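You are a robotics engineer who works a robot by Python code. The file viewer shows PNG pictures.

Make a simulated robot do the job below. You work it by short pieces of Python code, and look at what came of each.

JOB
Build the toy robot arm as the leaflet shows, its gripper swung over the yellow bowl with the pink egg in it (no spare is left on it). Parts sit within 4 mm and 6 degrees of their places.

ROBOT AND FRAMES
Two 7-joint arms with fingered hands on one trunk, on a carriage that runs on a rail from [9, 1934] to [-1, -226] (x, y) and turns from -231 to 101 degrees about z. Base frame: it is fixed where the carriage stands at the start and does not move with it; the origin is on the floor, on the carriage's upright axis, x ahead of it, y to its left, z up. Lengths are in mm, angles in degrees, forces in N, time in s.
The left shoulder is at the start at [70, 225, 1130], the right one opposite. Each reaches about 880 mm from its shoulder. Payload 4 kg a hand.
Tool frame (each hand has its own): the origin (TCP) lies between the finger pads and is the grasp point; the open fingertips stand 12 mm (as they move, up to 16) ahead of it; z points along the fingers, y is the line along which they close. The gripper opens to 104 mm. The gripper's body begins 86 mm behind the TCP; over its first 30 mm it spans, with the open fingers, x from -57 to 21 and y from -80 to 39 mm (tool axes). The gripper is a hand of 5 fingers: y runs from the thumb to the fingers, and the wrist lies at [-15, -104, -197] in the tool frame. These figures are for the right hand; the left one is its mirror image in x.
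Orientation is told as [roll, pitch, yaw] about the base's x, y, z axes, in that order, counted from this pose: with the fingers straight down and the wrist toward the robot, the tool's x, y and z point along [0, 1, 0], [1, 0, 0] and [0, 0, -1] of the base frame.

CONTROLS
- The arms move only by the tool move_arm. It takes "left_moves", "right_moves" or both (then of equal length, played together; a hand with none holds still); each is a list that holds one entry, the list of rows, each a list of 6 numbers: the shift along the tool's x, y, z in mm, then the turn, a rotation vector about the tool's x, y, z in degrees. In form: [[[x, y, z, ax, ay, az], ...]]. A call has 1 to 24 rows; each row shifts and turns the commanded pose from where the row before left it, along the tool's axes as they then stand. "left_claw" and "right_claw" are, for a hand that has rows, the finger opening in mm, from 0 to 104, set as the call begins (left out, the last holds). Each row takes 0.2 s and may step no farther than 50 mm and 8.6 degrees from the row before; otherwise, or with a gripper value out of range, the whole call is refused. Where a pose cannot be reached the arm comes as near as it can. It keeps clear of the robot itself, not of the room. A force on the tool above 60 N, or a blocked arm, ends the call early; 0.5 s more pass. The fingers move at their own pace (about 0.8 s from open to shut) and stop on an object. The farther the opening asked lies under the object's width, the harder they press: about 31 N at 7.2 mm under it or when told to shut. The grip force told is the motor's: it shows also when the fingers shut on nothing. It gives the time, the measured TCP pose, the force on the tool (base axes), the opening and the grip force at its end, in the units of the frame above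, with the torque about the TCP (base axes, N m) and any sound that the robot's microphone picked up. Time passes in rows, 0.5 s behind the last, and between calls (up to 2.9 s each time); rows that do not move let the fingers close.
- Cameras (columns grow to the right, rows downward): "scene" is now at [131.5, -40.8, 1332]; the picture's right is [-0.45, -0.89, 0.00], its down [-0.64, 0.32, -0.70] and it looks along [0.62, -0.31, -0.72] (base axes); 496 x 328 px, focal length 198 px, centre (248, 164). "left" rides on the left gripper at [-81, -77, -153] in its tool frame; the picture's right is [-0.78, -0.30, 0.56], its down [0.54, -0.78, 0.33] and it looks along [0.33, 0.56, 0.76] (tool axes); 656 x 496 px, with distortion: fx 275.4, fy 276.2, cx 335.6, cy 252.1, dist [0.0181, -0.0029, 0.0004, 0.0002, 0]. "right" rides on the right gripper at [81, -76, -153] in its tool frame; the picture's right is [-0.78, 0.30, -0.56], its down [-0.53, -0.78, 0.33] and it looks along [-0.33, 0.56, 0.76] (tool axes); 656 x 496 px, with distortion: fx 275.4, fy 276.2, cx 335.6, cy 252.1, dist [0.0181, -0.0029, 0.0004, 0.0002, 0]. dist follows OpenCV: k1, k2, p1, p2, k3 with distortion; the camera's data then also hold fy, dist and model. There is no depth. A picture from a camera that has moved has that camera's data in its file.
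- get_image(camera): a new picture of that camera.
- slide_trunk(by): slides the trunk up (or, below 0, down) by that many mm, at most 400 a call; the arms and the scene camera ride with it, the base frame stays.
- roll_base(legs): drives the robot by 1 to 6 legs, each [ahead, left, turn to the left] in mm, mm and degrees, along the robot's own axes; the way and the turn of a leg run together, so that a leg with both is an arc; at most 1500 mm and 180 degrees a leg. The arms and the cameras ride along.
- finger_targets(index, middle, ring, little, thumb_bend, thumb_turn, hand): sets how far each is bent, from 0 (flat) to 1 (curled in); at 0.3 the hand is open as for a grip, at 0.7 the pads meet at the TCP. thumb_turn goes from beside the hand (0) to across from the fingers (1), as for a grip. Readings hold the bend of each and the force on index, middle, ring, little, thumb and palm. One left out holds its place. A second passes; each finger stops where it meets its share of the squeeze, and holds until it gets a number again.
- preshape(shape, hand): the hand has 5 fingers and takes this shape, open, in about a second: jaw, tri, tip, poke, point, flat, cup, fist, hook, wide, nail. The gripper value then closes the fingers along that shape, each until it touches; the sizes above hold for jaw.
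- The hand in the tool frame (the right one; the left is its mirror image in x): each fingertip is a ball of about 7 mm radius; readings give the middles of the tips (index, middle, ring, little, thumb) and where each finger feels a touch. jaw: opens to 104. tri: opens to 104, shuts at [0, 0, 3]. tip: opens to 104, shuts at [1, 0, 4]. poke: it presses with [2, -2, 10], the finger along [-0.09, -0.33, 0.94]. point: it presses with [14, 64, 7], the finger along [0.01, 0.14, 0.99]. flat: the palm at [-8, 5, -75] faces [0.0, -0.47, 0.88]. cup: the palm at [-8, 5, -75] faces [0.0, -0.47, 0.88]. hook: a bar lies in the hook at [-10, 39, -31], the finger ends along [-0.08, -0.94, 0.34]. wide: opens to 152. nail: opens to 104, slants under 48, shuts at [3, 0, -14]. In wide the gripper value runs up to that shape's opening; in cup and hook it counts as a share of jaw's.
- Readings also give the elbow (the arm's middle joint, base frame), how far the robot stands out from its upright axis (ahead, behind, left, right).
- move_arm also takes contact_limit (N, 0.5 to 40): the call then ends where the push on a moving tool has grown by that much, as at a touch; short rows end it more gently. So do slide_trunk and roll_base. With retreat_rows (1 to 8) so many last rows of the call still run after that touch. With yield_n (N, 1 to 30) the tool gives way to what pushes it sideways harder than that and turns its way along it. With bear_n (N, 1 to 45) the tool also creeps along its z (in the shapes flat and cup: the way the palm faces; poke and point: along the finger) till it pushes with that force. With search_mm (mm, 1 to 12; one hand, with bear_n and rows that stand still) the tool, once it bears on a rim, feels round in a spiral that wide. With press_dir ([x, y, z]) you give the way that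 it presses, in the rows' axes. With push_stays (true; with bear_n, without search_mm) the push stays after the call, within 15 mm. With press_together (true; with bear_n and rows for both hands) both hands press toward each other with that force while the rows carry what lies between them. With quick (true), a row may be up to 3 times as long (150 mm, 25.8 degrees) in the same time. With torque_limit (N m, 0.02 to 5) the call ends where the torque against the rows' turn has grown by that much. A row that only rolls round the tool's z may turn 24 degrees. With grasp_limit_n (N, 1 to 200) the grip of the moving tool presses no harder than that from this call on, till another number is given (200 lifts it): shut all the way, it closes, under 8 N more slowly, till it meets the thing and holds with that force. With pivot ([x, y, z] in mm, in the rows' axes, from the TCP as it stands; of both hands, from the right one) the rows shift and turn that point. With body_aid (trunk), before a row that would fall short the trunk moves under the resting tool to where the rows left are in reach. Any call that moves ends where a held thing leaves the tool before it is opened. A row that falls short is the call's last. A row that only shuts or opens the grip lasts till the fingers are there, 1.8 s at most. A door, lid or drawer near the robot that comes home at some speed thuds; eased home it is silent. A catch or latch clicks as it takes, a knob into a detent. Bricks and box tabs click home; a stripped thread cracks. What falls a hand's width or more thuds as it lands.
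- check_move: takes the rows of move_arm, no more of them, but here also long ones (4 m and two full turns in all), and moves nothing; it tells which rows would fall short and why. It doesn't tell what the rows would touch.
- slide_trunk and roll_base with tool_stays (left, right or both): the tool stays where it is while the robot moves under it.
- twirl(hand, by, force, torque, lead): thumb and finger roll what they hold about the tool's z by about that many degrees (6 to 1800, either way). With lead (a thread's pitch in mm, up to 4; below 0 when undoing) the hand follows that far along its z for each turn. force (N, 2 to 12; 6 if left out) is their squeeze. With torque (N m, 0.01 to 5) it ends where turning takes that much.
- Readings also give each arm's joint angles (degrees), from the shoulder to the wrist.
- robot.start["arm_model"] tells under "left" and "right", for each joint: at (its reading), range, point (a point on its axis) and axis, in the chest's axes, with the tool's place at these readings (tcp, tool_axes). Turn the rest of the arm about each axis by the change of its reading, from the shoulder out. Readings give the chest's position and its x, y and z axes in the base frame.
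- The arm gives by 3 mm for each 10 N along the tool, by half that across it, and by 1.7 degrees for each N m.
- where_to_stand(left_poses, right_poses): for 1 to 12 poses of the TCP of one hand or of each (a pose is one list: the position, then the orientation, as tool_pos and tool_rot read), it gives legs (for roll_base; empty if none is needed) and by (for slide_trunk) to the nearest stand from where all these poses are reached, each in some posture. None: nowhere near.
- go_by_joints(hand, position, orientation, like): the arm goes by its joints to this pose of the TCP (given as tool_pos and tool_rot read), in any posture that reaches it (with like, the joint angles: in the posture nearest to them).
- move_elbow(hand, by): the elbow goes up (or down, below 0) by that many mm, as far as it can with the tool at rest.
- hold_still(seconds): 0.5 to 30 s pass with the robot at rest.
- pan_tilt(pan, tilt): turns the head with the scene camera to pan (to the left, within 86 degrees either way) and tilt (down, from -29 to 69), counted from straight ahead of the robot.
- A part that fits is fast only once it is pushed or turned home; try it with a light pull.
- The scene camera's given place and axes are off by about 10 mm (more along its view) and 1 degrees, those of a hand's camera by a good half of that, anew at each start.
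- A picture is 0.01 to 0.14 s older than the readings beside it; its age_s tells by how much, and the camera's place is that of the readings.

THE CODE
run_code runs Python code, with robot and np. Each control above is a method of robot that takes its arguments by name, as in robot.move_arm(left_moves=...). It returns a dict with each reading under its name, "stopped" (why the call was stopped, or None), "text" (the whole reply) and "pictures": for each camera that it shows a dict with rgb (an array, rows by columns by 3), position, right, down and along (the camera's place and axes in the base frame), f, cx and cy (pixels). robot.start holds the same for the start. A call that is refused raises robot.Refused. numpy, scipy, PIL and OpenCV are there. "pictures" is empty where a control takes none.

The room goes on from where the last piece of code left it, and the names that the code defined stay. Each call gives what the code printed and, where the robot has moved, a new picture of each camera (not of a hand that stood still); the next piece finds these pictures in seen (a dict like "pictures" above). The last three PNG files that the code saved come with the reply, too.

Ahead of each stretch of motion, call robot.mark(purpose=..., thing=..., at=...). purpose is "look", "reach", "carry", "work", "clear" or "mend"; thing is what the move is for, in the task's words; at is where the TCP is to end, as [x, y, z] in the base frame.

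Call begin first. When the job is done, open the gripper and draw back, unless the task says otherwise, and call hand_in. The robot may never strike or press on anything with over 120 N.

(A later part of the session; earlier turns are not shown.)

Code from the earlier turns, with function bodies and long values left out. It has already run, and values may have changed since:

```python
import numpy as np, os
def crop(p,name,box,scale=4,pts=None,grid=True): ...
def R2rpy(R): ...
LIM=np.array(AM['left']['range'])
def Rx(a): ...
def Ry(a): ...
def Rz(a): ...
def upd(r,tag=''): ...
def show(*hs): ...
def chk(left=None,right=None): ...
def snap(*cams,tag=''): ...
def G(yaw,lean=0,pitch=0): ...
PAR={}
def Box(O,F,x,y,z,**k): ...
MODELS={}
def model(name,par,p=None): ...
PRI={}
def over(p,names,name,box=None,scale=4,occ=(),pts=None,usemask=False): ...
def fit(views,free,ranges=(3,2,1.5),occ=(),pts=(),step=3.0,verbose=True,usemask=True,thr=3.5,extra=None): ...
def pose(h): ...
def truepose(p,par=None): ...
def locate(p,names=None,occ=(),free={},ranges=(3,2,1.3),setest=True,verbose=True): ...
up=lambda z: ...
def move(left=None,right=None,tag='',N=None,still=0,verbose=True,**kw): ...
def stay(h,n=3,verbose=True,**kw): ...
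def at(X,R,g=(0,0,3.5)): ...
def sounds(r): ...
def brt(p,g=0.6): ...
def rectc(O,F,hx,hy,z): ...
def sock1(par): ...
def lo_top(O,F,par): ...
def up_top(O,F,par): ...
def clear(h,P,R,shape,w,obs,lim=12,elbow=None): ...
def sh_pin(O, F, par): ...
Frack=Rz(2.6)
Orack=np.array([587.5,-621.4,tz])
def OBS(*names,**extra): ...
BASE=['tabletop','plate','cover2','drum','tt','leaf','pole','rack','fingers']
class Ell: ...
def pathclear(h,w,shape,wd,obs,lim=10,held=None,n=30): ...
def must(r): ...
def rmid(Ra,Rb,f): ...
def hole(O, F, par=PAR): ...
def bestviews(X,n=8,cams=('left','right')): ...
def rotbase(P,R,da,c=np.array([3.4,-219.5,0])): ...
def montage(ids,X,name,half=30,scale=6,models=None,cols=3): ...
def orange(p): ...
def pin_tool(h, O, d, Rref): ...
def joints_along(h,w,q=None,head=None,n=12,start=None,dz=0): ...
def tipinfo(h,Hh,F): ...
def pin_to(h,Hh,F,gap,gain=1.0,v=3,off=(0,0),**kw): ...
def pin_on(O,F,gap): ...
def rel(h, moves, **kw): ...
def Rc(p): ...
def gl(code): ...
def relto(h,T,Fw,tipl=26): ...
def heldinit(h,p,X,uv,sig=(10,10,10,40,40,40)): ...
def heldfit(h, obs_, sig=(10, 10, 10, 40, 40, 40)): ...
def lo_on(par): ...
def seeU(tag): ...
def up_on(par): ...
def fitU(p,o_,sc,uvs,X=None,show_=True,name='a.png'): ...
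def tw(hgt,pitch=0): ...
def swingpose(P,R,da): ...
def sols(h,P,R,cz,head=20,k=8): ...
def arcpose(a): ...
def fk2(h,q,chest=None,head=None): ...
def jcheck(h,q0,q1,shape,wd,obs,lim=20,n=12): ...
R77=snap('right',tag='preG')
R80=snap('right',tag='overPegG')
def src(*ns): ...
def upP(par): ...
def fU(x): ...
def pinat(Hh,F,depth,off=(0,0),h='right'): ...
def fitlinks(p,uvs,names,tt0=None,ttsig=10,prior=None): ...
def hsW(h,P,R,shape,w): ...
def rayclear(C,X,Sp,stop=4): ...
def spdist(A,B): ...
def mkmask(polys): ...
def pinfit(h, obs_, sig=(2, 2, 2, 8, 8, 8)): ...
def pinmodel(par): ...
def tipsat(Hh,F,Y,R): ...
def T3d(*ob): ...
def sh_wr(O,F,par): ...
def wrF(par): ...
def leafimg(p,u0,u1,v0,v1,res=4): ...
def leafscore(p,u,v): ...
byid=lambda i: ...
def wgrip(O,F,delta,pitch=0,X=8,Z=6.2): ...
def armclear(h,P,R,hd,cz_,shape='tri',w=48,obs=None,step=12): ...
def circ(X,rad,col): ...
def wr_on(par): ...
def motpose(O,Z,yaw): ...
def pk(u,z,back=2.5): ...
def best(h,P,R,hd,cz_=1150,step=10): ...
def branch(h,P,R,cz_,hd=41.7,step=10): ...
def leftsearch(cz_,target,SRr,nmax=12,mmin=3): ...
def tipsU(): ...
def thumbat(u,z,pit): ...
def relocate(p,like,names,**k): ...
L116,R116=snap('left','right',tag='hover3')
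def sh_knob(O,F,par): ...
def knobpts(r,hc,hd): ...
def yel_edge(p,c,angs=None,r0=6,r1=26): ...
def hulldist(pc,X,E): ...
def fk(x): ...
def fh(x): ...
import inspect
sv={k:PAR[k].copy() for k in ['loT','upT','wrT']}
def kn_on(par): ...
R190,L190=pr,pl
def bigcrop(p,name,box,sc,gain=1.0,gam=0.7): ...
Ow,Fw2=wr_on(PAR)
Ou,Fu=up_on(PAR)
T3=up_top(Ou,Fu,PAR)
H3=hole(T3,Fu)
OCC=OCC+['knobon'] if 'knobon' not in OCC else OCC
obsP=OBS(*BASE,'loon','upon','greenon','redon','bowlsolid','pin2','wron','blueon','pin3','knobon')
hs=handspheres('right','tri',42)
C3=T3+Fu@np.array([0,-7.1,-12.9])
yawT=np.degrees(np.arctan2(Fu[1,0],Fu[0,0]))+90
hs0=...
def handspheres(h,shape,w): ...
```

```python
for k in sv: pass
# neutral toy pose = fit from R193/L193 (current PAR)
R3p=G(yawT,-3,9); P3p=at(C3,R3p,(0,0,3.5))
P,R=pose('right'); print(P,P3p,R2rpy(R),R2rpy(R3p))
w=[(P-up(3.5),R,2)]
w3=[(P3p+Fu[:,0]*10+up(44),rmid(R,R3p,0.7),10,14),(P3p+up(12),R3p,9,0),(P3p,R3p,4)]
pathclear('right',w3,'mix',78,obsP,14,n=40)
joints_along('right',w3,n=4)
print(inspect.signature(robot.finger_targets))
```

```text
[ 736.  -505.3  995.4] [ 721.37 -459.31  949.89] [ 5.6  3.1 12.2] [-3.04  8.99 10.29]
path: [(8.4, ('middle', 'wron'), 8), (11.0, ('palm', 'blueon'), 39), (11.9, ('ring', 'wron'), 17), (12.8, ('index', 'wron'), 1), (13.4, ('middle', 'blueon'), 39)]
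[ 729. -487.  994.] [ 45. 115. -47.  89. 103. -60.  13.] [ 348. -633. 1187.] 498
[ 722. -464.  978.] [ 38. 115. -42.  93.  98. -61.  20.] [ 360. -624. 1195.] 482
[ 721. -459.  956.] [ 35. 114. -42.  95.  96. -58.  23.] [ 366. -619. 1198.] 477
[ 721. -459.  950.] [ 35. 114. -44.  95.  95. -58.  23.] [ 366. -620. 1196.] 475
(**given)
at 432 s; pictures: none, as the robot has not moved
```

```python
print(LIM['right'] if isinstance(LIM,dict) else LIM)
robot.mark(purpose='clear',thing='yellow knob',at=[736,-506,992])
r=rel('right',[(-Fw2[:,2]*3.5+Fw2[:,0]*1.0,1)])
r=robot.finger_targets(index=0.40,middle=0.40,ring=0.28,little=0.28,thumb_bend=0.40,hand='right'); upd(r); print(sounds(r)); show('right'); print(r['right_fingertips'],r['right_bend'])
pr,pl=snap('right','left')
print(chk(right=w3))
```

```text
[[ -66.  170.]
 [ -23.  147.]
 [-147.  147.]
 [   2.  144.]
 [-164.  164.]
 [-115.  115.]
 [-172.  172.]]
  >> []
t 432.9 stopped: None chest [-0.6, -222.3, 1083.9] [-4.2, -220.6, 41.6]
right [735.3, -505.8, 991.4] [5.6, 2.9, 12.1] F [0.0, -0.2, 0.7] M [-0.01, 0.0, 0.01] w 10.6 gf 9.7 tri ff [5.5, 7.5, 0.0, 0.1, 9.2, 0.0] 
   q [48.7, 115.2, -51.3, 85.8, 107.8, -57.1, 7.4] el [341.4, -637.9, 1179.6]
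   tips [8.3, 11.7, 3.8] [0.6, -13.7, 4.5]
[]
t 434.2 stopped: None chest [-0.7, -222.2, 1083.9] [-4.2, -220.5, 41.7]
right [735.2, -505.3, 991.2] [5.8, 3.1, 12.2] F [-0.2, 0.3, -0.1] M [-0.01, 0.0, 0.02] w 66.4 gf 0.1 fingers ff [0.1, 0.0, 0.0, 0.0, 0.0, 0.0] 
   q [48.7, 115.2, -51.3, 85.8, 107.8, -57.1, 7.4] el [341.4, -637.9, 1179.6]
[[6.7, 35.0, 6.7], [-9.7, 33.5, 4.6], [-27.8, -5.1, -52.3], [-36.3, -7.7, -58.1], [-7.1, -45.6, 2.8]] [0.48, 0.49, 0.93, 0.94, 0.41, 1.0]
check (11 rows): every row is in reach
right fingertips at the last pose, as now bent (base frame): [[754.0, -449.0, 938.0], [756.0, -464.0, 940.0], [730.0, -483.0, 1004.0], [729.0, -492.0, 1011.0], [678.0, -475.0, 955.0]]
{'stopped': None, 'text': 'every row is in reach\nright fingertips at the last pose, as now bent (base frame): [[754.0, -449.0, 938.0], [756.0, -464.0, 940.0], [730.0, -483.0, 1004.0], [729.0, -492.0, 1011.0], [678.0, -475.0, 955.0]]', 'every row is in reach': '', 'right fingertips at the last pose, as now bent (base frame)': [[754.0, -449.0, 938.0], [756.0, -464.0, 940.0], [730.0, -483.0, 1004.0], [729.0, -492.0, 1011.0], [678.0, -475.0, 955.0]], 'pictures': {}}
at 434 s; pictures: scene, right
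```

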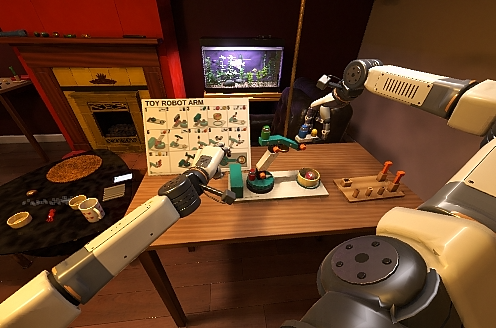

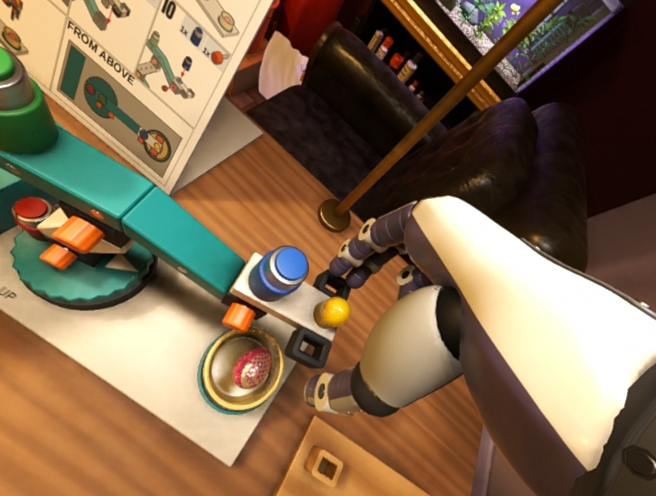

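```python
print(r['text'])
r2=robot.get_image(camera='right'); print(r2.get('right_bend'), r2.get('right_fingertips')); print(r2['text'][:300])
```

```text
time: 434.2
left_tool_pos: [660.2, -191.1, 925.7]
left_tool_rot: [0.1, -47.1, -22.1]
left_ft_force: [0.2, 0.3, 0.0]
left_mean force: [-0.04, -0.05, 0.21]
left_moment: [0.0, -0.01, -0.01]
left_grip_width: 49.8
left_gripper_force: 0.1
left_shape: tri
left_bend: [0.51, 0.51, 0.95, 0.96, 0.51, 1.0]
left_finger forces: [0.1, 0.0, 0.0, 0.0, 0.1, 0.0]
left_fingertips: [[-8.9, 31.8, 4.3], [8.7, 32.3, 4.6], [24.1, -7.1, -55.9], [36.1, -9.2, -62.1], [0.5, -32.4, 3.2]]
left_joint angles: [70.0, -18.4, -83.9, 64.8, 3.4, -20.1, 64.6]
left_elbow: [209.9, 96.7, 973.3]
right_tool_pos: [735.2, -505.3, 991.2]
right_tool_rot: [5.8, 3.1, 12.2]
right_ft_force: [-0.2, 0.3, -0.1]
right_mean force: [0.26, 0.02, -0.14]
right_moment: [-0.01, 0.0, 0.02]
right_grip_width: 66.4
right_gripper_force: 0.1
right_shape: fingers
right_bend: [0.48, 0.49, 0.93, 0.94, 0.41, 1.0]
right_finger forces: [0.1, 0.0, 0.0, 0.0, 0.0, 0.0]
right_fingertips: [[6.7, 35.0, 6.7], [-9.7, 33.5, 4.6], [-27.8, -5.1, -52.3], [-36.3, -7.7, -58.1], [-7.1, -45.6, 2.8]]
right_joint angles: [48.7, 115.2, -51.3, 85.8, 107.8, -57.1, 7.4]
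right_elbow: [341.4, -637.9, 1179.6]
trunk travel left (down, up): [-578.0, 362.0]
robot x, y, heading: [-4.2, -220.5, 41.7]
stands out: [1675.0, 243.0, 1858.0, 775.0]
chest position: [-0.7, -222.2, 1083.9]
chest axes: [[0.7495, 0.662, 0.0], [-0.662, 0.7495, 0.0], [0.0, 0.0, 1.0]]
head pan, tilt: [-48.1, 35.0]
None None
taken
at 434 s; pictures: none, as the robot has not moved
```

```python
r=robot.hold_still(seconds=0.5); upd(r); print(r['right_fingertips'],r['right_bend'],r['right_finger forces'])
```

```text
[[5.5, 43.4, 4.5], [-11.1, 43.7, 4.0], [-26.9, -2.0, -45.4], [-35.0, -6.4, -50.7], [-7.1, -45.6, 2.8]] [0.42, 0.42, 0.88, 0.89, 0.4, 1.0] [0.0, 0.0, 0.1, 0.1, 0.0, 0.0]
at 435 s; pictures: scene, right
```

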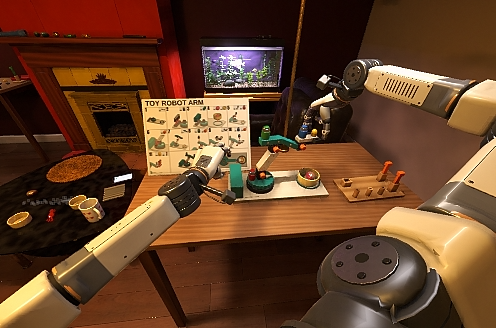

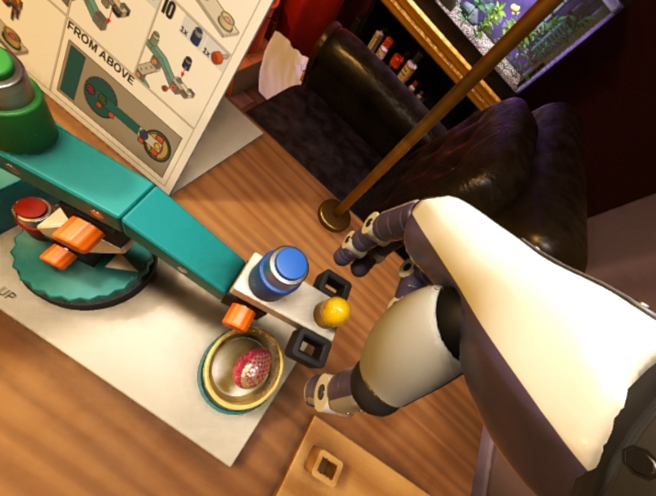

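```python
P3p=at(C3,R3p,(-2.5,0,3.5))
w3=[(P3p+Fu[:,0]*10+up(44),rmid(R,R3p,0.7),12,14),(P3p+up(12),R3p,10,0),(P3p,R3p,5)]
pathclear('right',w3,'jaw',104,obsP,14,n=40)
robot.mark(purpose='reach',thing='pin 3',at=[float(x) for x in P3p])
r=robot.preshape(shape='jaw',hand='right'); upd(r); print(r['right_fingertips'],r['right_bend'])
assert r['right_bend'][2]<0.4 and r['right_bend'][3]<0.4
r=must(move(right=w3,contact_limit=3))
pr,pl=snap('right','left')
crop(pl,'a.png',(480,0,656,150),6)
```

```text
path: [(11.0, ('palm', 'blueon'), 39), (12.3, ('ring', 'wron'), 16), (13.4, ('middle', 'blueon'), 39)]
[[5.8, 58.0, 2.0], [-10.6, 58.0, 4.5], [-27.4, 52.9, 1.9], [-45.2, 48.8, -14.8], [0.6, -59.2, 2.5]] [0.31, 0.31, 0.35, 0.39, 0.33, 0.98]
t 439.5 stopped: None chest [-0.7, -222.1, 1083.9] [-4.2, -220.5, 41.7]
right [720.8, -458.6, 950.4] [-3.2, 9.2, 10.4] F [-0.3, 0.1, 1.2] M [0.0, -0.01, -0.01] w 103.9 gf 0.1 jaw ff [0.0, 0.0, 0.0, 0.0, 0.0, 0.0] 
   q [37.1, 112.3, -43.1, 94.9, 93.5, -60.2, 23.6] el [368.4, -624.0, 1184.2]
at 440 s; pictures: scene, right, a.png
```

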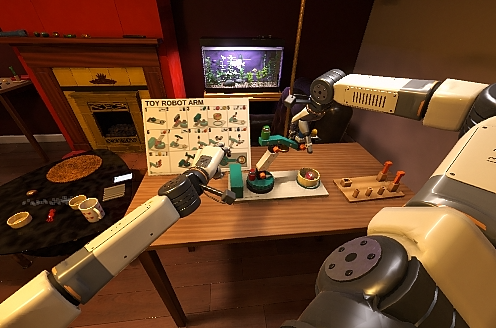

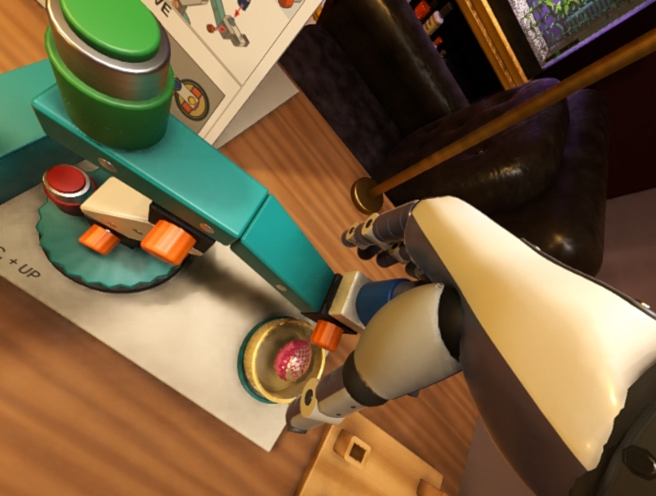

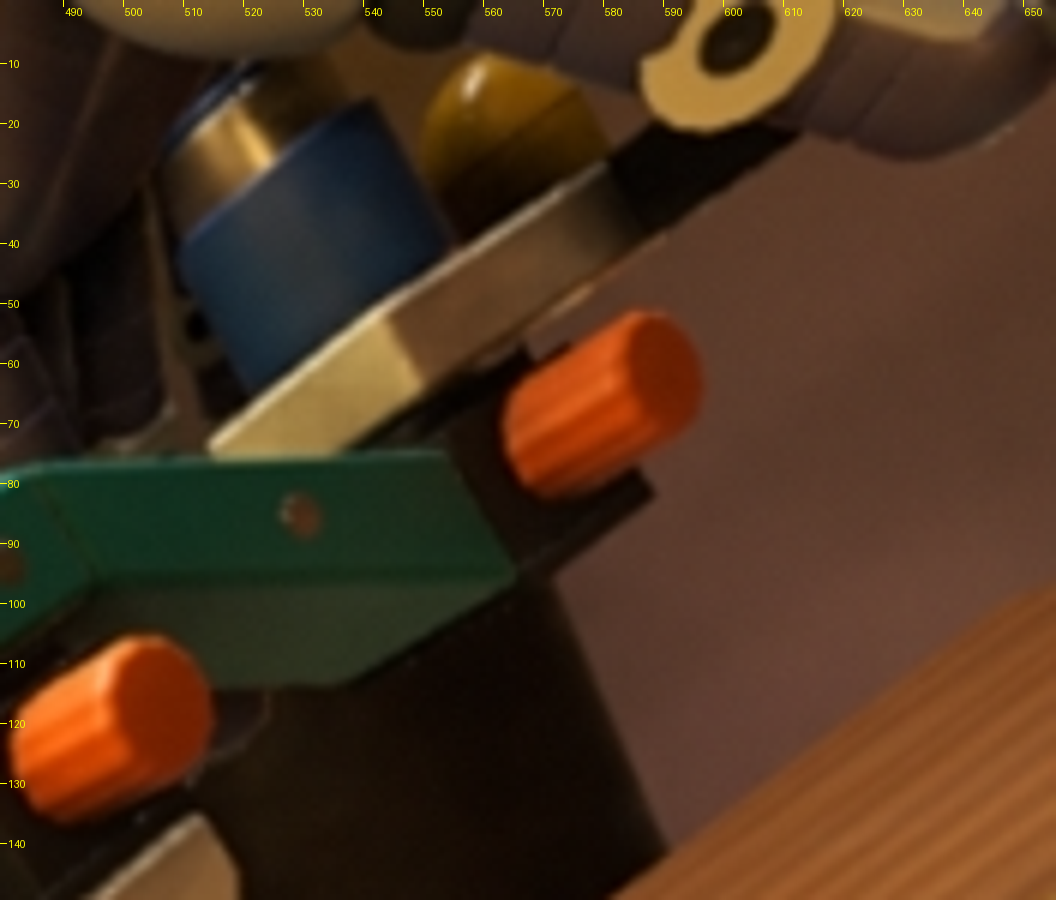

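```python
R200,L200=pr,pl
R200['mask']=byid(77)['mask']; L200['mask']=byid(116)['mask']
relocate(L200,L190,['plate','drum','tt','cover2','redon','bowlon','loon'],occ=OCC)
locate(R200,['plate','leaf','bowlon','pole','tt','drum','cover2'],occ=OCC,ranges=(4,3,2,1.3))
fit([(R200,['upon','greenon','pin3','pin2','loon','pin1']),(L200,['upon','greenon','pin3','pin2','loon','pin1'])],{'upT':[0,1,2,3],'loT':[0,1,2,3]},occ=OCC,ranges=(3,2,1.5))
Ou,Fu=up_on(PAR); T3=up_top(Ou,Fu,PAR); P,R=truepose(R200)
for g in ([0,-29,3],[-6,-29,3],[6,28,4],[-11,28,4]): print(g,Fu.T@(P+R@np.array(g)-T3))
over(R200,['upon','pin3','wron','pin2','loon'],'a.png',box=(220,200,420,400),scale=5,occ=OCC)
```

```text
Traceback (most recent call last):
  File "code338", line 2, in <module>
    R200['mask']=byid(77)['mask']; L200['mask']=byid(116)['mask']
                 ~~~~~~~~^^^^^^^^
KeyError: 'mask'
at 440 s; pictures: none, as the robot has not moved
```

```python
print(R77['id'],R80['id'],L116['id'],byid(116)['cam'],byid(80)['cam'])
R200['mask']=R77['mask']; L200['mask']=L116['mask']
relocate(L200,L190,['plate','drum','tt','cover2','redon','bowlon','loon'],occ=OCC)
locate(R200,['plate','leaf','bowlon','pole','tt','drum','cover2'],occ=OCC,ranges=(4,3,2,1.3))
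fit([(R200,['upon','greenon','pin3','pin2','loon','pin1']),(L200,['upon','greenon','pin3','pin2','loon','pin1'])],{'upT':[0,1,2,3],'loT':[0,1,2,3]},occ=OCC,ranges=(3,2,1.5))
Ou,Fu=up_on(PAR); T3=up_top(Ou,Fu,PAR); P,R=truepose(R200)
for g in ([0,-29,3],[-6,-29,3],[6,28,4],[-11,28,4]): print(g,Fu.T@(P+R@np.array(g)-T3))
over(R200,['upon','pin3','wron','pin2','loon'],'a.png',box=(220,200,420,400),scale=5,occ=OCC)
```

```text
108 111 156 right right
rms [(203, 712, 0.4)]
  i_203 [ 0.44  0.67 -0.15 -0.09  0.08 -0.2 ] +- [0.14 0.17 0.11 0.04 0.03 0.03]
  tool [ 660.2  -190.31  926.12] [ -0.19 -47.04 -21.79] | minus est [-1.02  0.4  -0.45] | minus reading [0.   0.69 0.42]
rms [(202, 271, 0.42)]
  i_202 [ 0.22  0.33  0.08 -0.18 -0.05 -0.07] +- [0.21 0.25 0.16 0.04 0.04 0.03]
  tool [ 721.34 -458.44  949.93] [-3.24  9.27 10.37] | minus est [ 0.48 -0.89 -0.09] | minus reading [ 0.54  0.16 -0.47]
rms [(202, 549, 0.66), (203, 568, 0.61)]
  upT [-1.16  2.43  1.7   1.69] +- [0.08 0.05 0.09 0.15]
  loT [ 1.11  0.65 -1.8  -2.66] +- [0.07 0.02 0.06 0.14]
[0, -29, 3] [ -1.2  -34.63  -7.57]
[-6, -29, 3] [  4.77 -34.6   -6.91]
[6, 28, 4] [ -6.29  21.45 -18.28]
[-11, 28, 4] [ 10.6   21.53 -16.4 ]
at 440 s; pictures: a.png
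```

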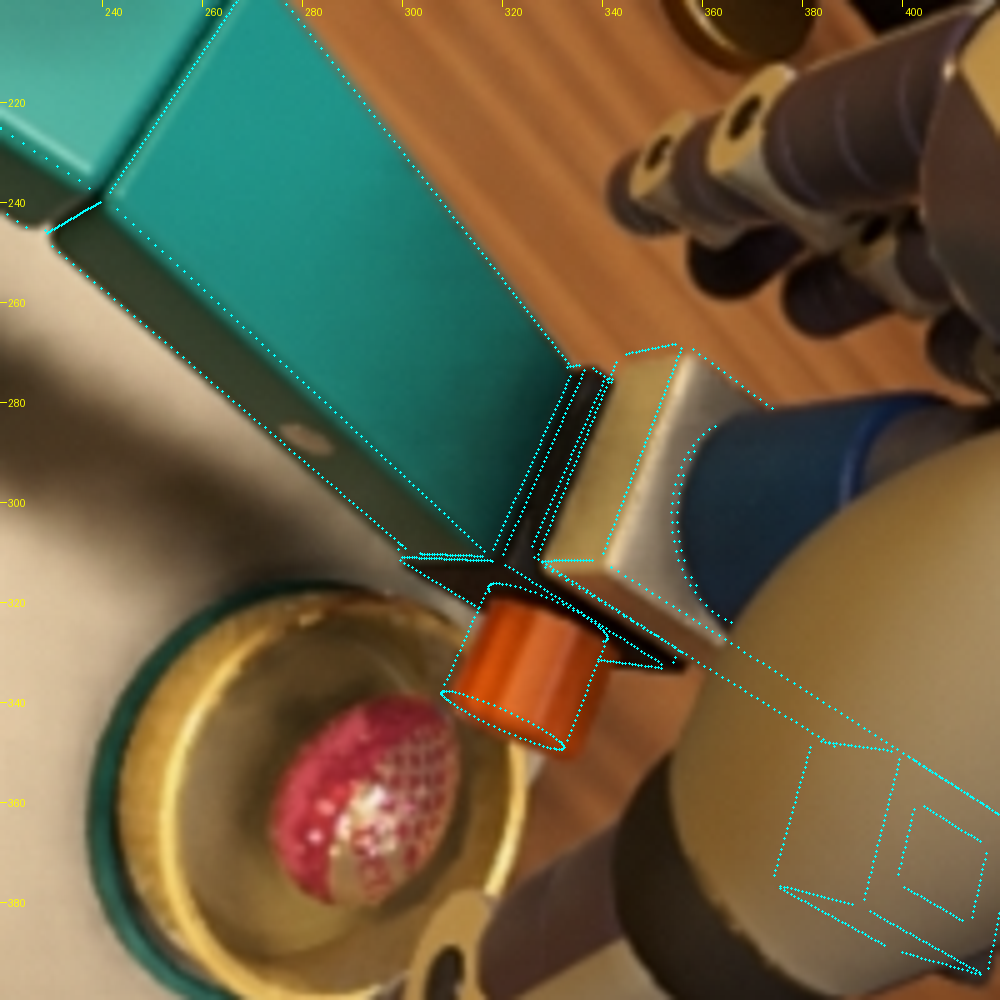

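```python
robot.mark(purpose='work',thing='pin 3: press it home',at=[721,-459,946])
P,R=pose('right')
r=must(move(right=[(P-up(4.2),R,2.2)],contact_limit=3,grasp_limit_n=14))
r=robot.finger_targets(index=0.68,middle=0.68,thumb_bend=0.68,hand='right'); upd(r); print(sounds(r)); show('right'); print(r['right_fingertips'],r['right_bend'])
```

```text
t 440.4 stopped: None chest [-0.6, -222.2, 1083.9] [-4.2, -220.5, 41.7]
right [721.3, -457.3, 945.8] [-3.2, 9.2, 10.4] F [-0.1, 0.5, 0.5] M [-0.02, -0.01, 0.01] w 103.9 gf 0.0 jaw ff [0.0, 0.0, 0.0, 0.0, 0.0, 0.0] 
   q [37.0, 112.1, -43.5, 95.1, 93.2, -59.6, 24.0] el [369.4, -622.8, 1185.2]
[]
t 441.6 stopped: None chest [-2.2, -223.0, 1082.2] [-4.2, -220.6, 41.6]
right [719.2, -457.4, 945.8] [-3.3, 9.3, 10.7] F [-3.6, -0.8, 1.8] M [-0.04, 0.05, 0.17] w 39.0 gf 7.4 fingers ff [1.6, 0.0, 0.1, 3.9, 8.8, 0.0] 
   q [37.0, 112.2, -43.6, 95.1, 93.4, -59.7, 23.6] el [373.0, -620.8, 1185.3]
[[7.5, 32.5, 7.6], [-11.7, 35.4, 6.7], [-27.9, 60.0, -0.5], [-42.3, 55.7, -18.5], [3.6, -20.6, 6.1]] [0.47, 0.47, 0.3, 0.31, 0.36, 0.98]
at 442 s; pictures: scene, right
```

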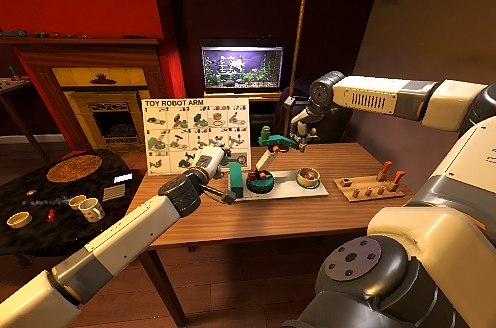

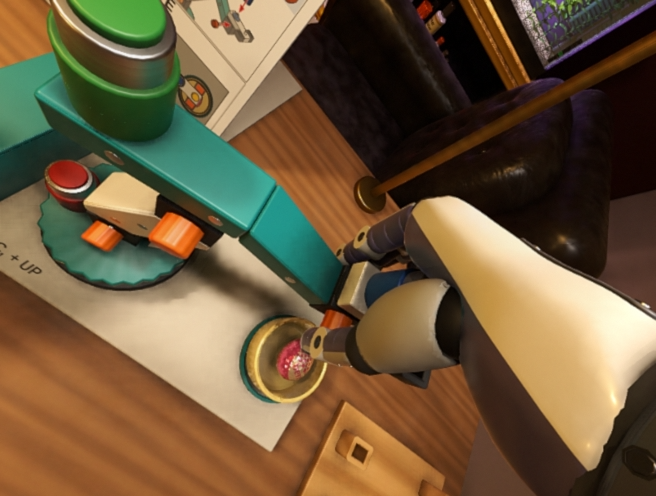

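```python
r=robot.hold_still(seconds=0.8); upd(r); print(sounds(r)); show('right'); print(r['right_fingertips'],r['right_bend'],r.get('right_touch'))
pr,pl=snap('right','left')
crop(pl,'a.png',(380,0,656,250),4)
crop(pr,'b.png',(220,200,460,400),4)
```

```text
[]
t 442.5 stopped: None chest [-1.8, -222.9, 1082.2] [-4.2, -220.5, 41.7]
right [720.1, -456.2, 946.0] [-3.3, 9.1, 10.4] F [-2.0, -0.4, 0.6] M [-0.04, -0.03, 0.04] w 37.8 gf 9.0 fingers ff [4.3, 3.7, 0.0, 0.0, 9.8, 0.1] 
   q [37.0, 112.2, -43.6, 95.2, 93.2, -59.5, 24.0] el [373.0, -620.8, 1185.3]
[[6.7, 31.6, 7.1], [-12.1, 32.2, 8.1], [-27.9, 60.0, -0.5], [-42.8, 56.6, -18.6], [3.4, -21.9, 6.3]] [0.49, 0.49, 0.3, 0.3, 0.36, 0.99] [[7.3, 25.1, 8.1], [-13.1, 27.2, 7.4], None, None, [3.4, -16.2, 3.0]]
at 442 s; pictures: scene, a.png, b.png
```

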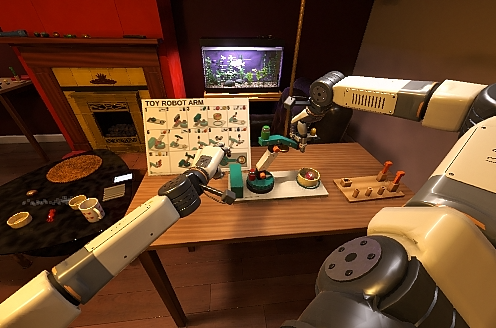

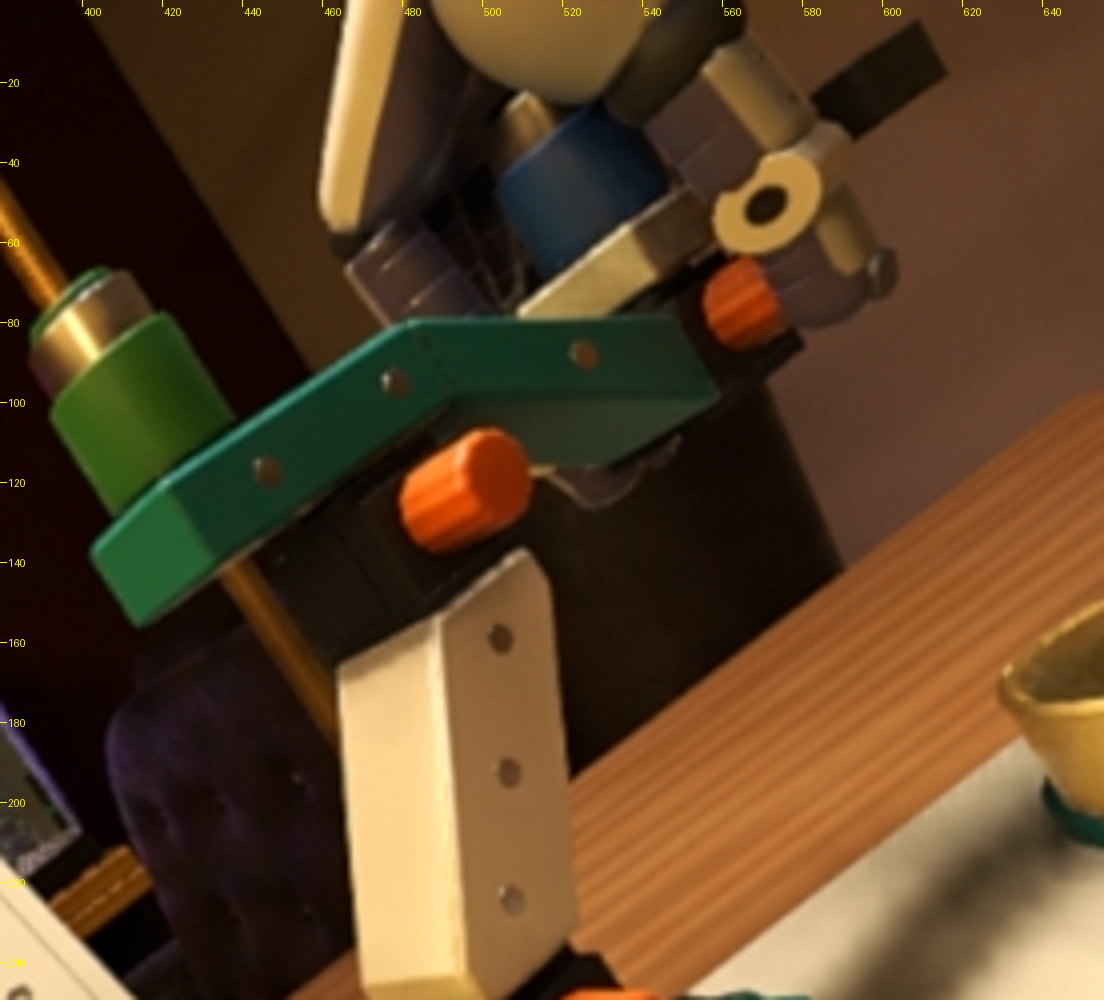

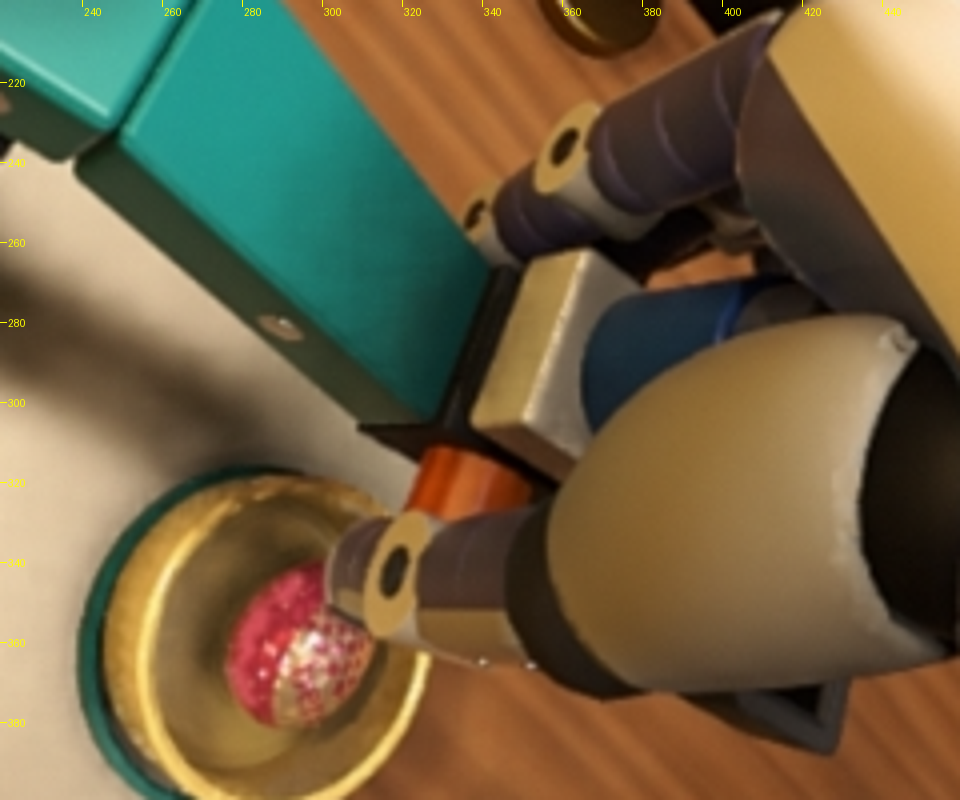

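```python
r=stay('right',3,grasp_limit_n=25)
print(r['right_fingertips'],r['right_bend'],r.get('right_touch'),sounds(r))
```

```text
t 443.2 stopped: None chest [-1.8, -223.0, 1082.2] [-4.2, -220.6, 41.7]
right [720.0, -456.4, 946.2] [-3.3, 9.2, 10.5] F [-1.7, -0.6, 0.0] M [-0.01, -0.04, 0.09] w 37.8 gf 9.1 fingers ff [4.2, 3.6, 0.1, 0.2, 9.9, 0.0] 
   q [37.0, 112.2, -43.6, 95.2, 93.2, -59.6, 23.9] el [373.0, -620.8, 1185.3]
   tips [[6.7, 31.6, 7.1], [-12.1, 32.2, 8.1], [4.0, -22.0, 6.8]]
[[6.7, 31.6, 7.1], [-12.1, 32.2, 8.1], [-27.9, 60.0, -0.5], [-42.8, 56.6, -18.6], [4.0, -22.0, 6.8]] [0.49, 0.49, 0.3, 0.3, 0.35, 0.99] [[6.9, 26.3, 8.3], [-12.4, 26.7, 7.5], None, None, [3.8, -17.4, 2.4]] []
at 443 s; pictures: scene
```

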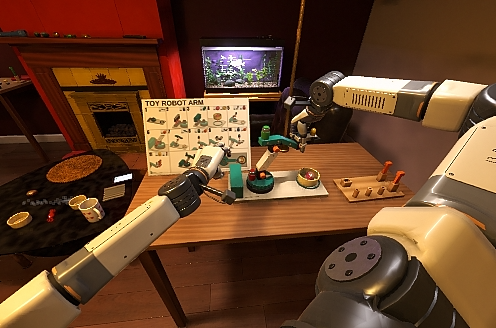

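```python
r=robot.finger_targets(index=0.72,middle=0.72,thumb_bend=0.72,hand='right'); upd(r); print(sounds(r)); show('right'); print(r['right_fingertips'],r['right_bend'],r.get('right_touch'))
pr,pl=snap('right','left')
crop(pl,'a.png',(380,0,656,250),4)
```

```text
[]
t 444.5 stopped: None chest [-1.1, -221.5, 1082.2] [-4.2, -220.5, 41.7]
right [720.2, -456.4, 945.5] [-3.3, 9.2, 10.6] F [-2.2, -0.5, -0.5] M [0.01, -0.01, 0.12] w 37.3 gf 14.2 fingers ff [4.3, 8.9, 0.0, 0.1, 14.8, 0.0] 
   q [37.1, 112.2, -43.7, 95.2, 93.3, -59.4, 23.7] el [364.7, -622.5, 1185.1]
[[5.8, 28.7, 7.6], [-10.8, 29.1, 5.7], [-27.9, 60.0, -0.5], [-42.8, 56.6, -18.6], [3.9, -23.2, 6.8]] [0.51, 0.52, 0.3, 0.3, 0.67, 0.99] [[5.4, 25.2, 7.4], [-10.8, 24.9, 7.1], None, None, [3.4, -17.9, 4.0]]
at 445 s; pictures: scene, a.png
```

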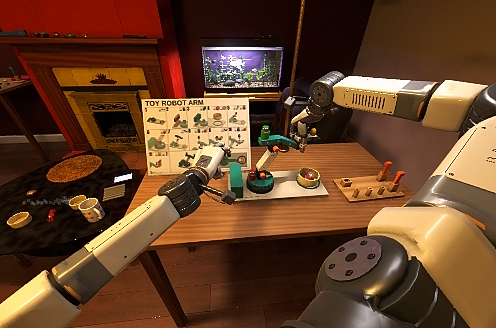

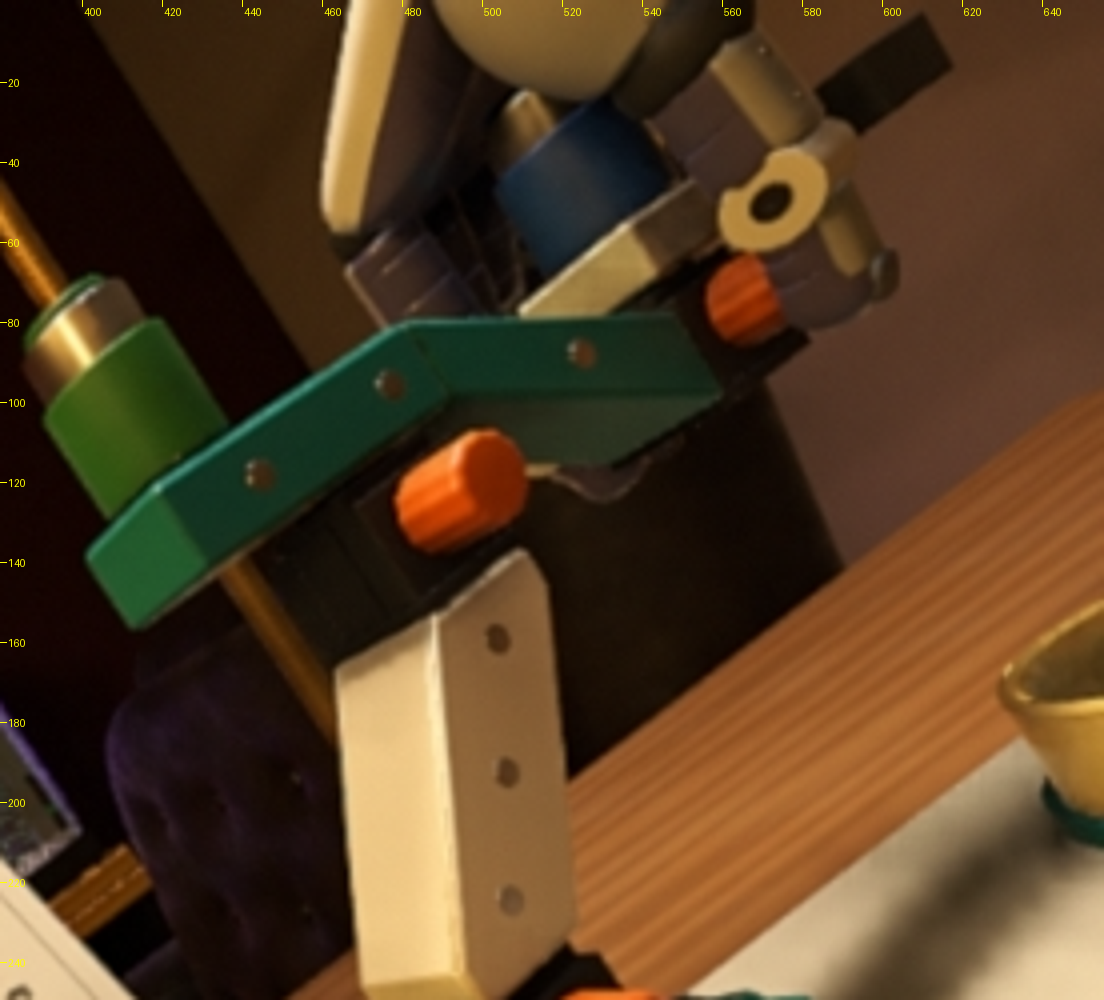

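```python
XF=np.array([682,-797,850.]); XF2=np.array([625.5,-803,850.])
bv=bestviews(XF,n=16); print(bv)
bv2=bestviews(XF2,n=16); print(bv2)
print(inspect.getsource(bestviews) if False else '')
ids=[b[1] if isinstance(b,(tuple,list)) else b for b in bv]
print(ids)
```

```text
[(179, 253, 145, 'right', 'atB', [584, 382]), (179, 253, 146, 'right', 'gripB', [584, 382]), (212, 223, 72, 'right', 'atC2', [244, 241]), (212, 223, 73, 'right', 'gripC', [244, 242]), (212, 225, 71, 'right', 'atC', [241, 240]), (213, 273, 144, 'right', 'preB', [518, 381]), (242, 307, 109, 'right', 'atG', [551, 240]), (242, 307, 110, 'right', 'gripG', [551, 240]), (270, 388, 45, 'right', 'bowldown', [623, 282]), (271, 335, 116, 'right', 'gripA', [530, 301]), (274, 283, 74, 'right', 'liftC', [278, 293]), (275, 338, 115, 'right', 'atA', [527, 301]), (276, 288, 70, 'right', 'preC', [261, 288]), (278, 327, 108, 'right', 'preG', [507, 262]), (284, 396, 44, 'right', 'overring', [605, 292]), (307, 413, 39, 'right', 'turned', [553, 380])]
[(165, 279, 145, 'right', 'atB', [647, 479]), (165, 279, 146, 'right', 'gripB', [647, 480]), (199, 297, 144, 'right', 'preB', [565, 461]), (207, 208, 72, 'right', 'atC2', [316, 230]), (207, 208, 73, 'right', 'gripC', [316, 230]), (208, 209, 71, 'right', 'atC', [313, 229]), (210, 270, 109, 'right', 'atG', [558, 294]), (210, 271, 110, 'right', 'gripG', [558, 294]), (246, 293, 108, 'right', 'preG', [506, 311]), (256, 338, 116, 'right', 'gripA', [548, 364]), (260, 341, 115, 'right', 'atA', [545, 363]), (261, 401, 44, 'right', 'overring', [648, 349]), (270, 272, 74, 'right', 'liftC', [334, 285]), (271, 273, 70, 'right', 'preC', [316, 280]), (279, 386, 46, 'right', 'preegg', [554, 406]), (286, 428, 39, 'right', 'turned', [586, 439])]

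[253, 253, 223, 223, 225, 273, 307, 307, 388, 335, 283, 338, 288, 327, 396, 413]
at 445 s; pictures: none, as the robot has not moved
```

```python
montage([71,70,109,108,116,144],np.array([654,-800,835.]),'a.png',half=75,scale=3.2,cols=3)
crop(brt(byid(71),0.7),'b.png',(200,170,360,340),6)
crop(brt(byid(109),0.7),'c.png',(460,190,620,340),6)
```

```text
at 445 s; pictures: a.png, b.png, c.png
```

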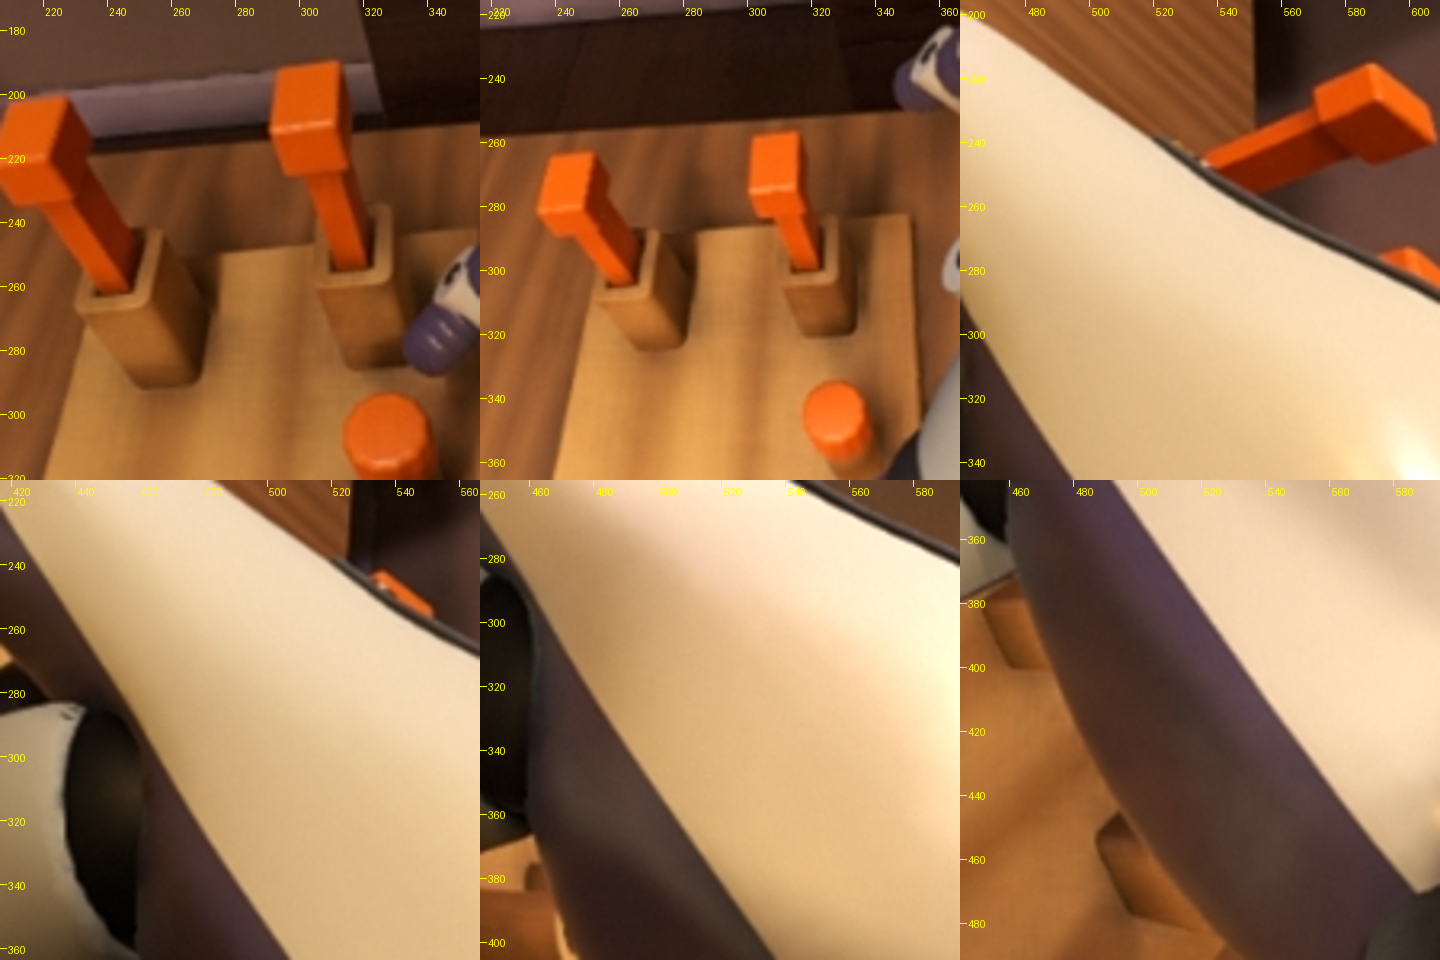

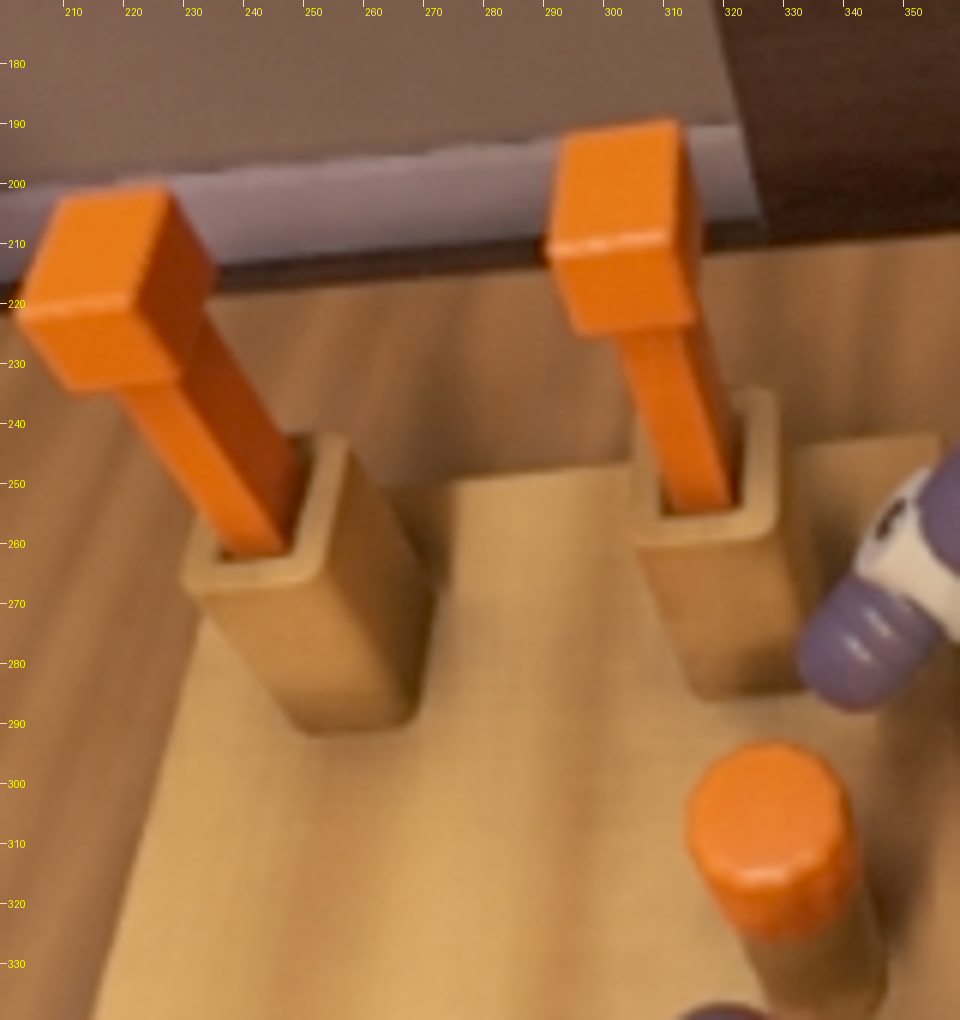

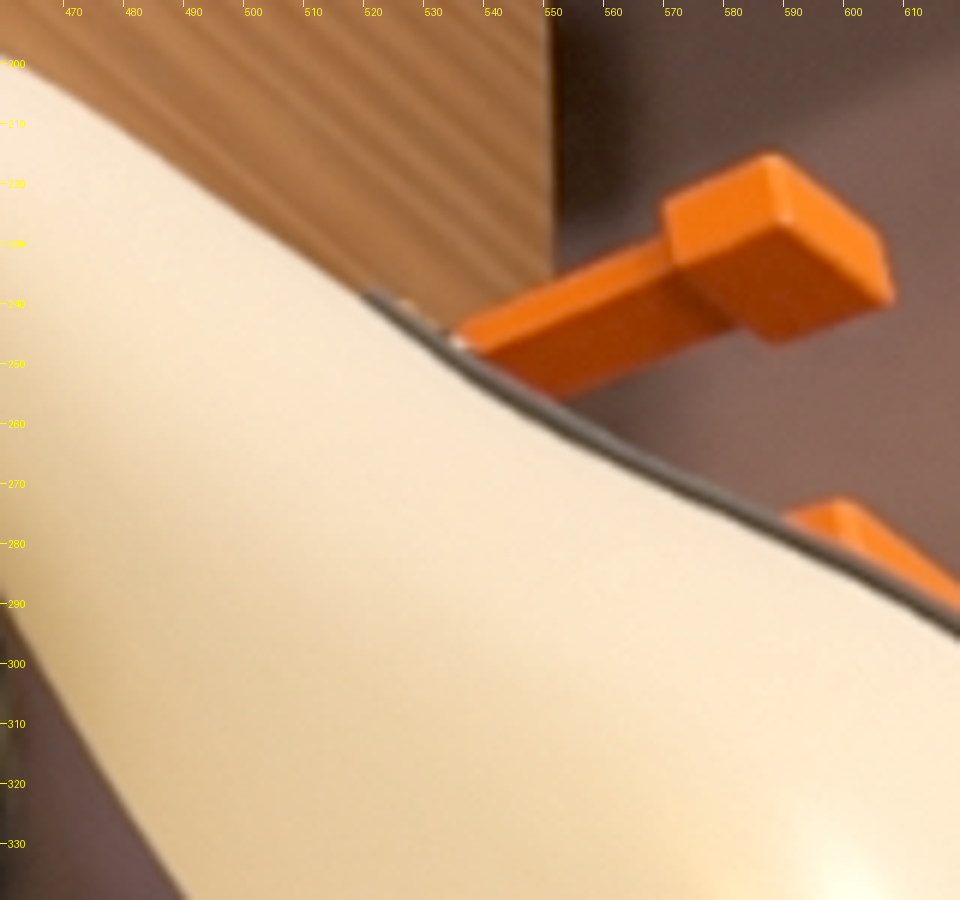

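```python
print([ (i,'i_%d'%i in PAR, 'mask' in byid(i)) for i in (70,71,72,73,74,75,76,108,109,110,39,44,45,46)])
p71,p70,p109,p74=byid(71),byid(70),byid(109),byid(74)
for a_,b_ in [((202,222),(588,215)),((221.5,219),(590,226.5)),((227,200.5),(608,239)),((210,202),(606,229)),((229,233),(573,234)),((211,234.5),(570,223.5)),((235,215),(589,247))]:
    print(T3d((p71,a_),(p109,b_)))
print(Frack,Orack)
print([ (b[2],b[4],b[5]) for b in bestviews(XF,n=60)])
```

```text
[(70, True, True), (71, True, True), (72, True, True), (73, True, True), (74, True, True), (75, False, False), (76, True, True), (108, True, True), (109, True, True), (110, False, True), (39, True, True), (44, True, True), (45, True, True), (46, True, True)]
(array([ 693.5 , -794.37,  876.34]), [0.6, 0.6])
(array([ 680.24, -795.56,  876.08]), [0.8, 0.8])
(array([ 680.91, -812.85,  877.14]), [0.6, 0.6])
(array([ 694.1 , -813.63,  876.77]), [0.5, 0.5])
(array([ 680.46, -795.12,  863.95]), [0.0, 0.0])
(array([ 694.88, -795.54,  862.8 ]), [0.6, 0.6])
(array([ 681.08, -813.09,  863.83]), [0.0, 0.0])
[[ 1.   -0.05  0.  ]
 [ 0.05  1.    0.  ]
 [ 0.    0.    1.  ]] [ 587.5  -621.4   779.31]
[(145, 'atB', [584, 382]), (146, 'gripB', [584, 382]), (72, 'atC2', [244, 241]), (73, 'gripC', [244, 242]), (71, 'atC', [241, 240]), (144, 'preB', [518, 381]), (109, 'atG', [551, 240]), (110, 'gripG', [551, 240]), (45, 'bowldown', [623, 282]), (116, 'gripA', [530, 301]), (74, 'liftC', [278, 293]), (115, 'atA', [527, 301]), (70, 'preC', [261, 288]), (108, 'preG', [507, 262]), (44, 'overring', [605, 292]), (39, 'turned', [553, 380]), (46, 'preegg', [548, 351]), (114, 'preA', [447, 306]), (103, 'pressTop', [649, 367]), (149, 'relB', [497, 364]), (148, 'onB', [497, 364]), (147, 'overB', [491, 364]), (167, 'rel3', [408, 193]), (169, 'push3',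 [414, 196]), (105, 'besideBlock', [522, 422]), (157, 'hover3', [370, 189]), (36, 'coverdown', [246, 15]), (161, 'gap3d', [372, 190]), (159, 'gap3c', [375, 191]), (163, 'in3', [380, 195]), (165, 'in3b', [386, 198]), (9, 'way1', [443, 365]), (34, 'overholder', [259, 27]), (32, 'overcells', [273, 49]), (6, 'rolled', [369, 211]), (1, 'start', [437, 265])]
at 445 s; pictures: none, as the robot has not moved
```

```python
PAR['fs']=np.array([9.5,7.0,14.0,6.2,3.8,88.0])   # head half long, half short, height, shank half long, half short, total length
PRI['fs']=(PAR['fs'].copy(),np.array([1,1,1.5,1,1,0.1]))
def sh_fin(O,F,par):
    # O: centre of head underside, F[:,0] long side, F[:,2] up
    a=par['fs']; return [Box(O,F,(-a[0],a[0]),(-a[1],a[1]),(0,a[2])),Box(O,F,(-a[3],a[3]),(-a[4],a[4]),(a[2]-a[5],0))]
def finF(par,k):
    a=par[k]; return a[:3].copy(),Rz(a[3])@Ry(a[4])@Rx(a[5])
PAR['fA']=np.array([687.3,-804,863,-87.4,0,0.]); PAR['fB']=np.array([629,-807,863,-87.4,0,0.])
for k in ('fA','fB'): PRI[k]=(PAR[k].copy(),np.array([5,5,3,4,3,3.]))
PAR['fh']=np.array([686.5,-803,629,-806,13,10.5,826,7.6,5.0]); PRI['fh']=(PAR['fh'].copy(),np.array([5,5,5,5,2,2,5,1,1.]))
FH=Rz(-87.4)
def holders(par):
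    a=par['fh']; out=[]
    for c in (a[0:2],a[2:4]):
        O=np.array([c[0],c[1],0.]); out+=[Box(O,FH,(-a[4],a[4]),(-a[5],a[5]),(789.8,a[6])),rectc(O,FH,a[7],a[8],a[6])]
    return out
MODELS['finA']=lambda par: sh_fin(*finF(par,'fA'),par)
MODELS['finB']=lambda par: sh_fin(*finF(par,'fB'),par)
MODELS['fhold']=holders
FO=['finA','finB','fhold']
over(p71,FO,'a.png',box=(190,170,360,310),scale=6,occ=FO)
over(p70,FO,'b.png',box=(220,240,350,340),scale=7,occ=FO)
```

```text
at 445 s; pictures: a.png, b.png
```

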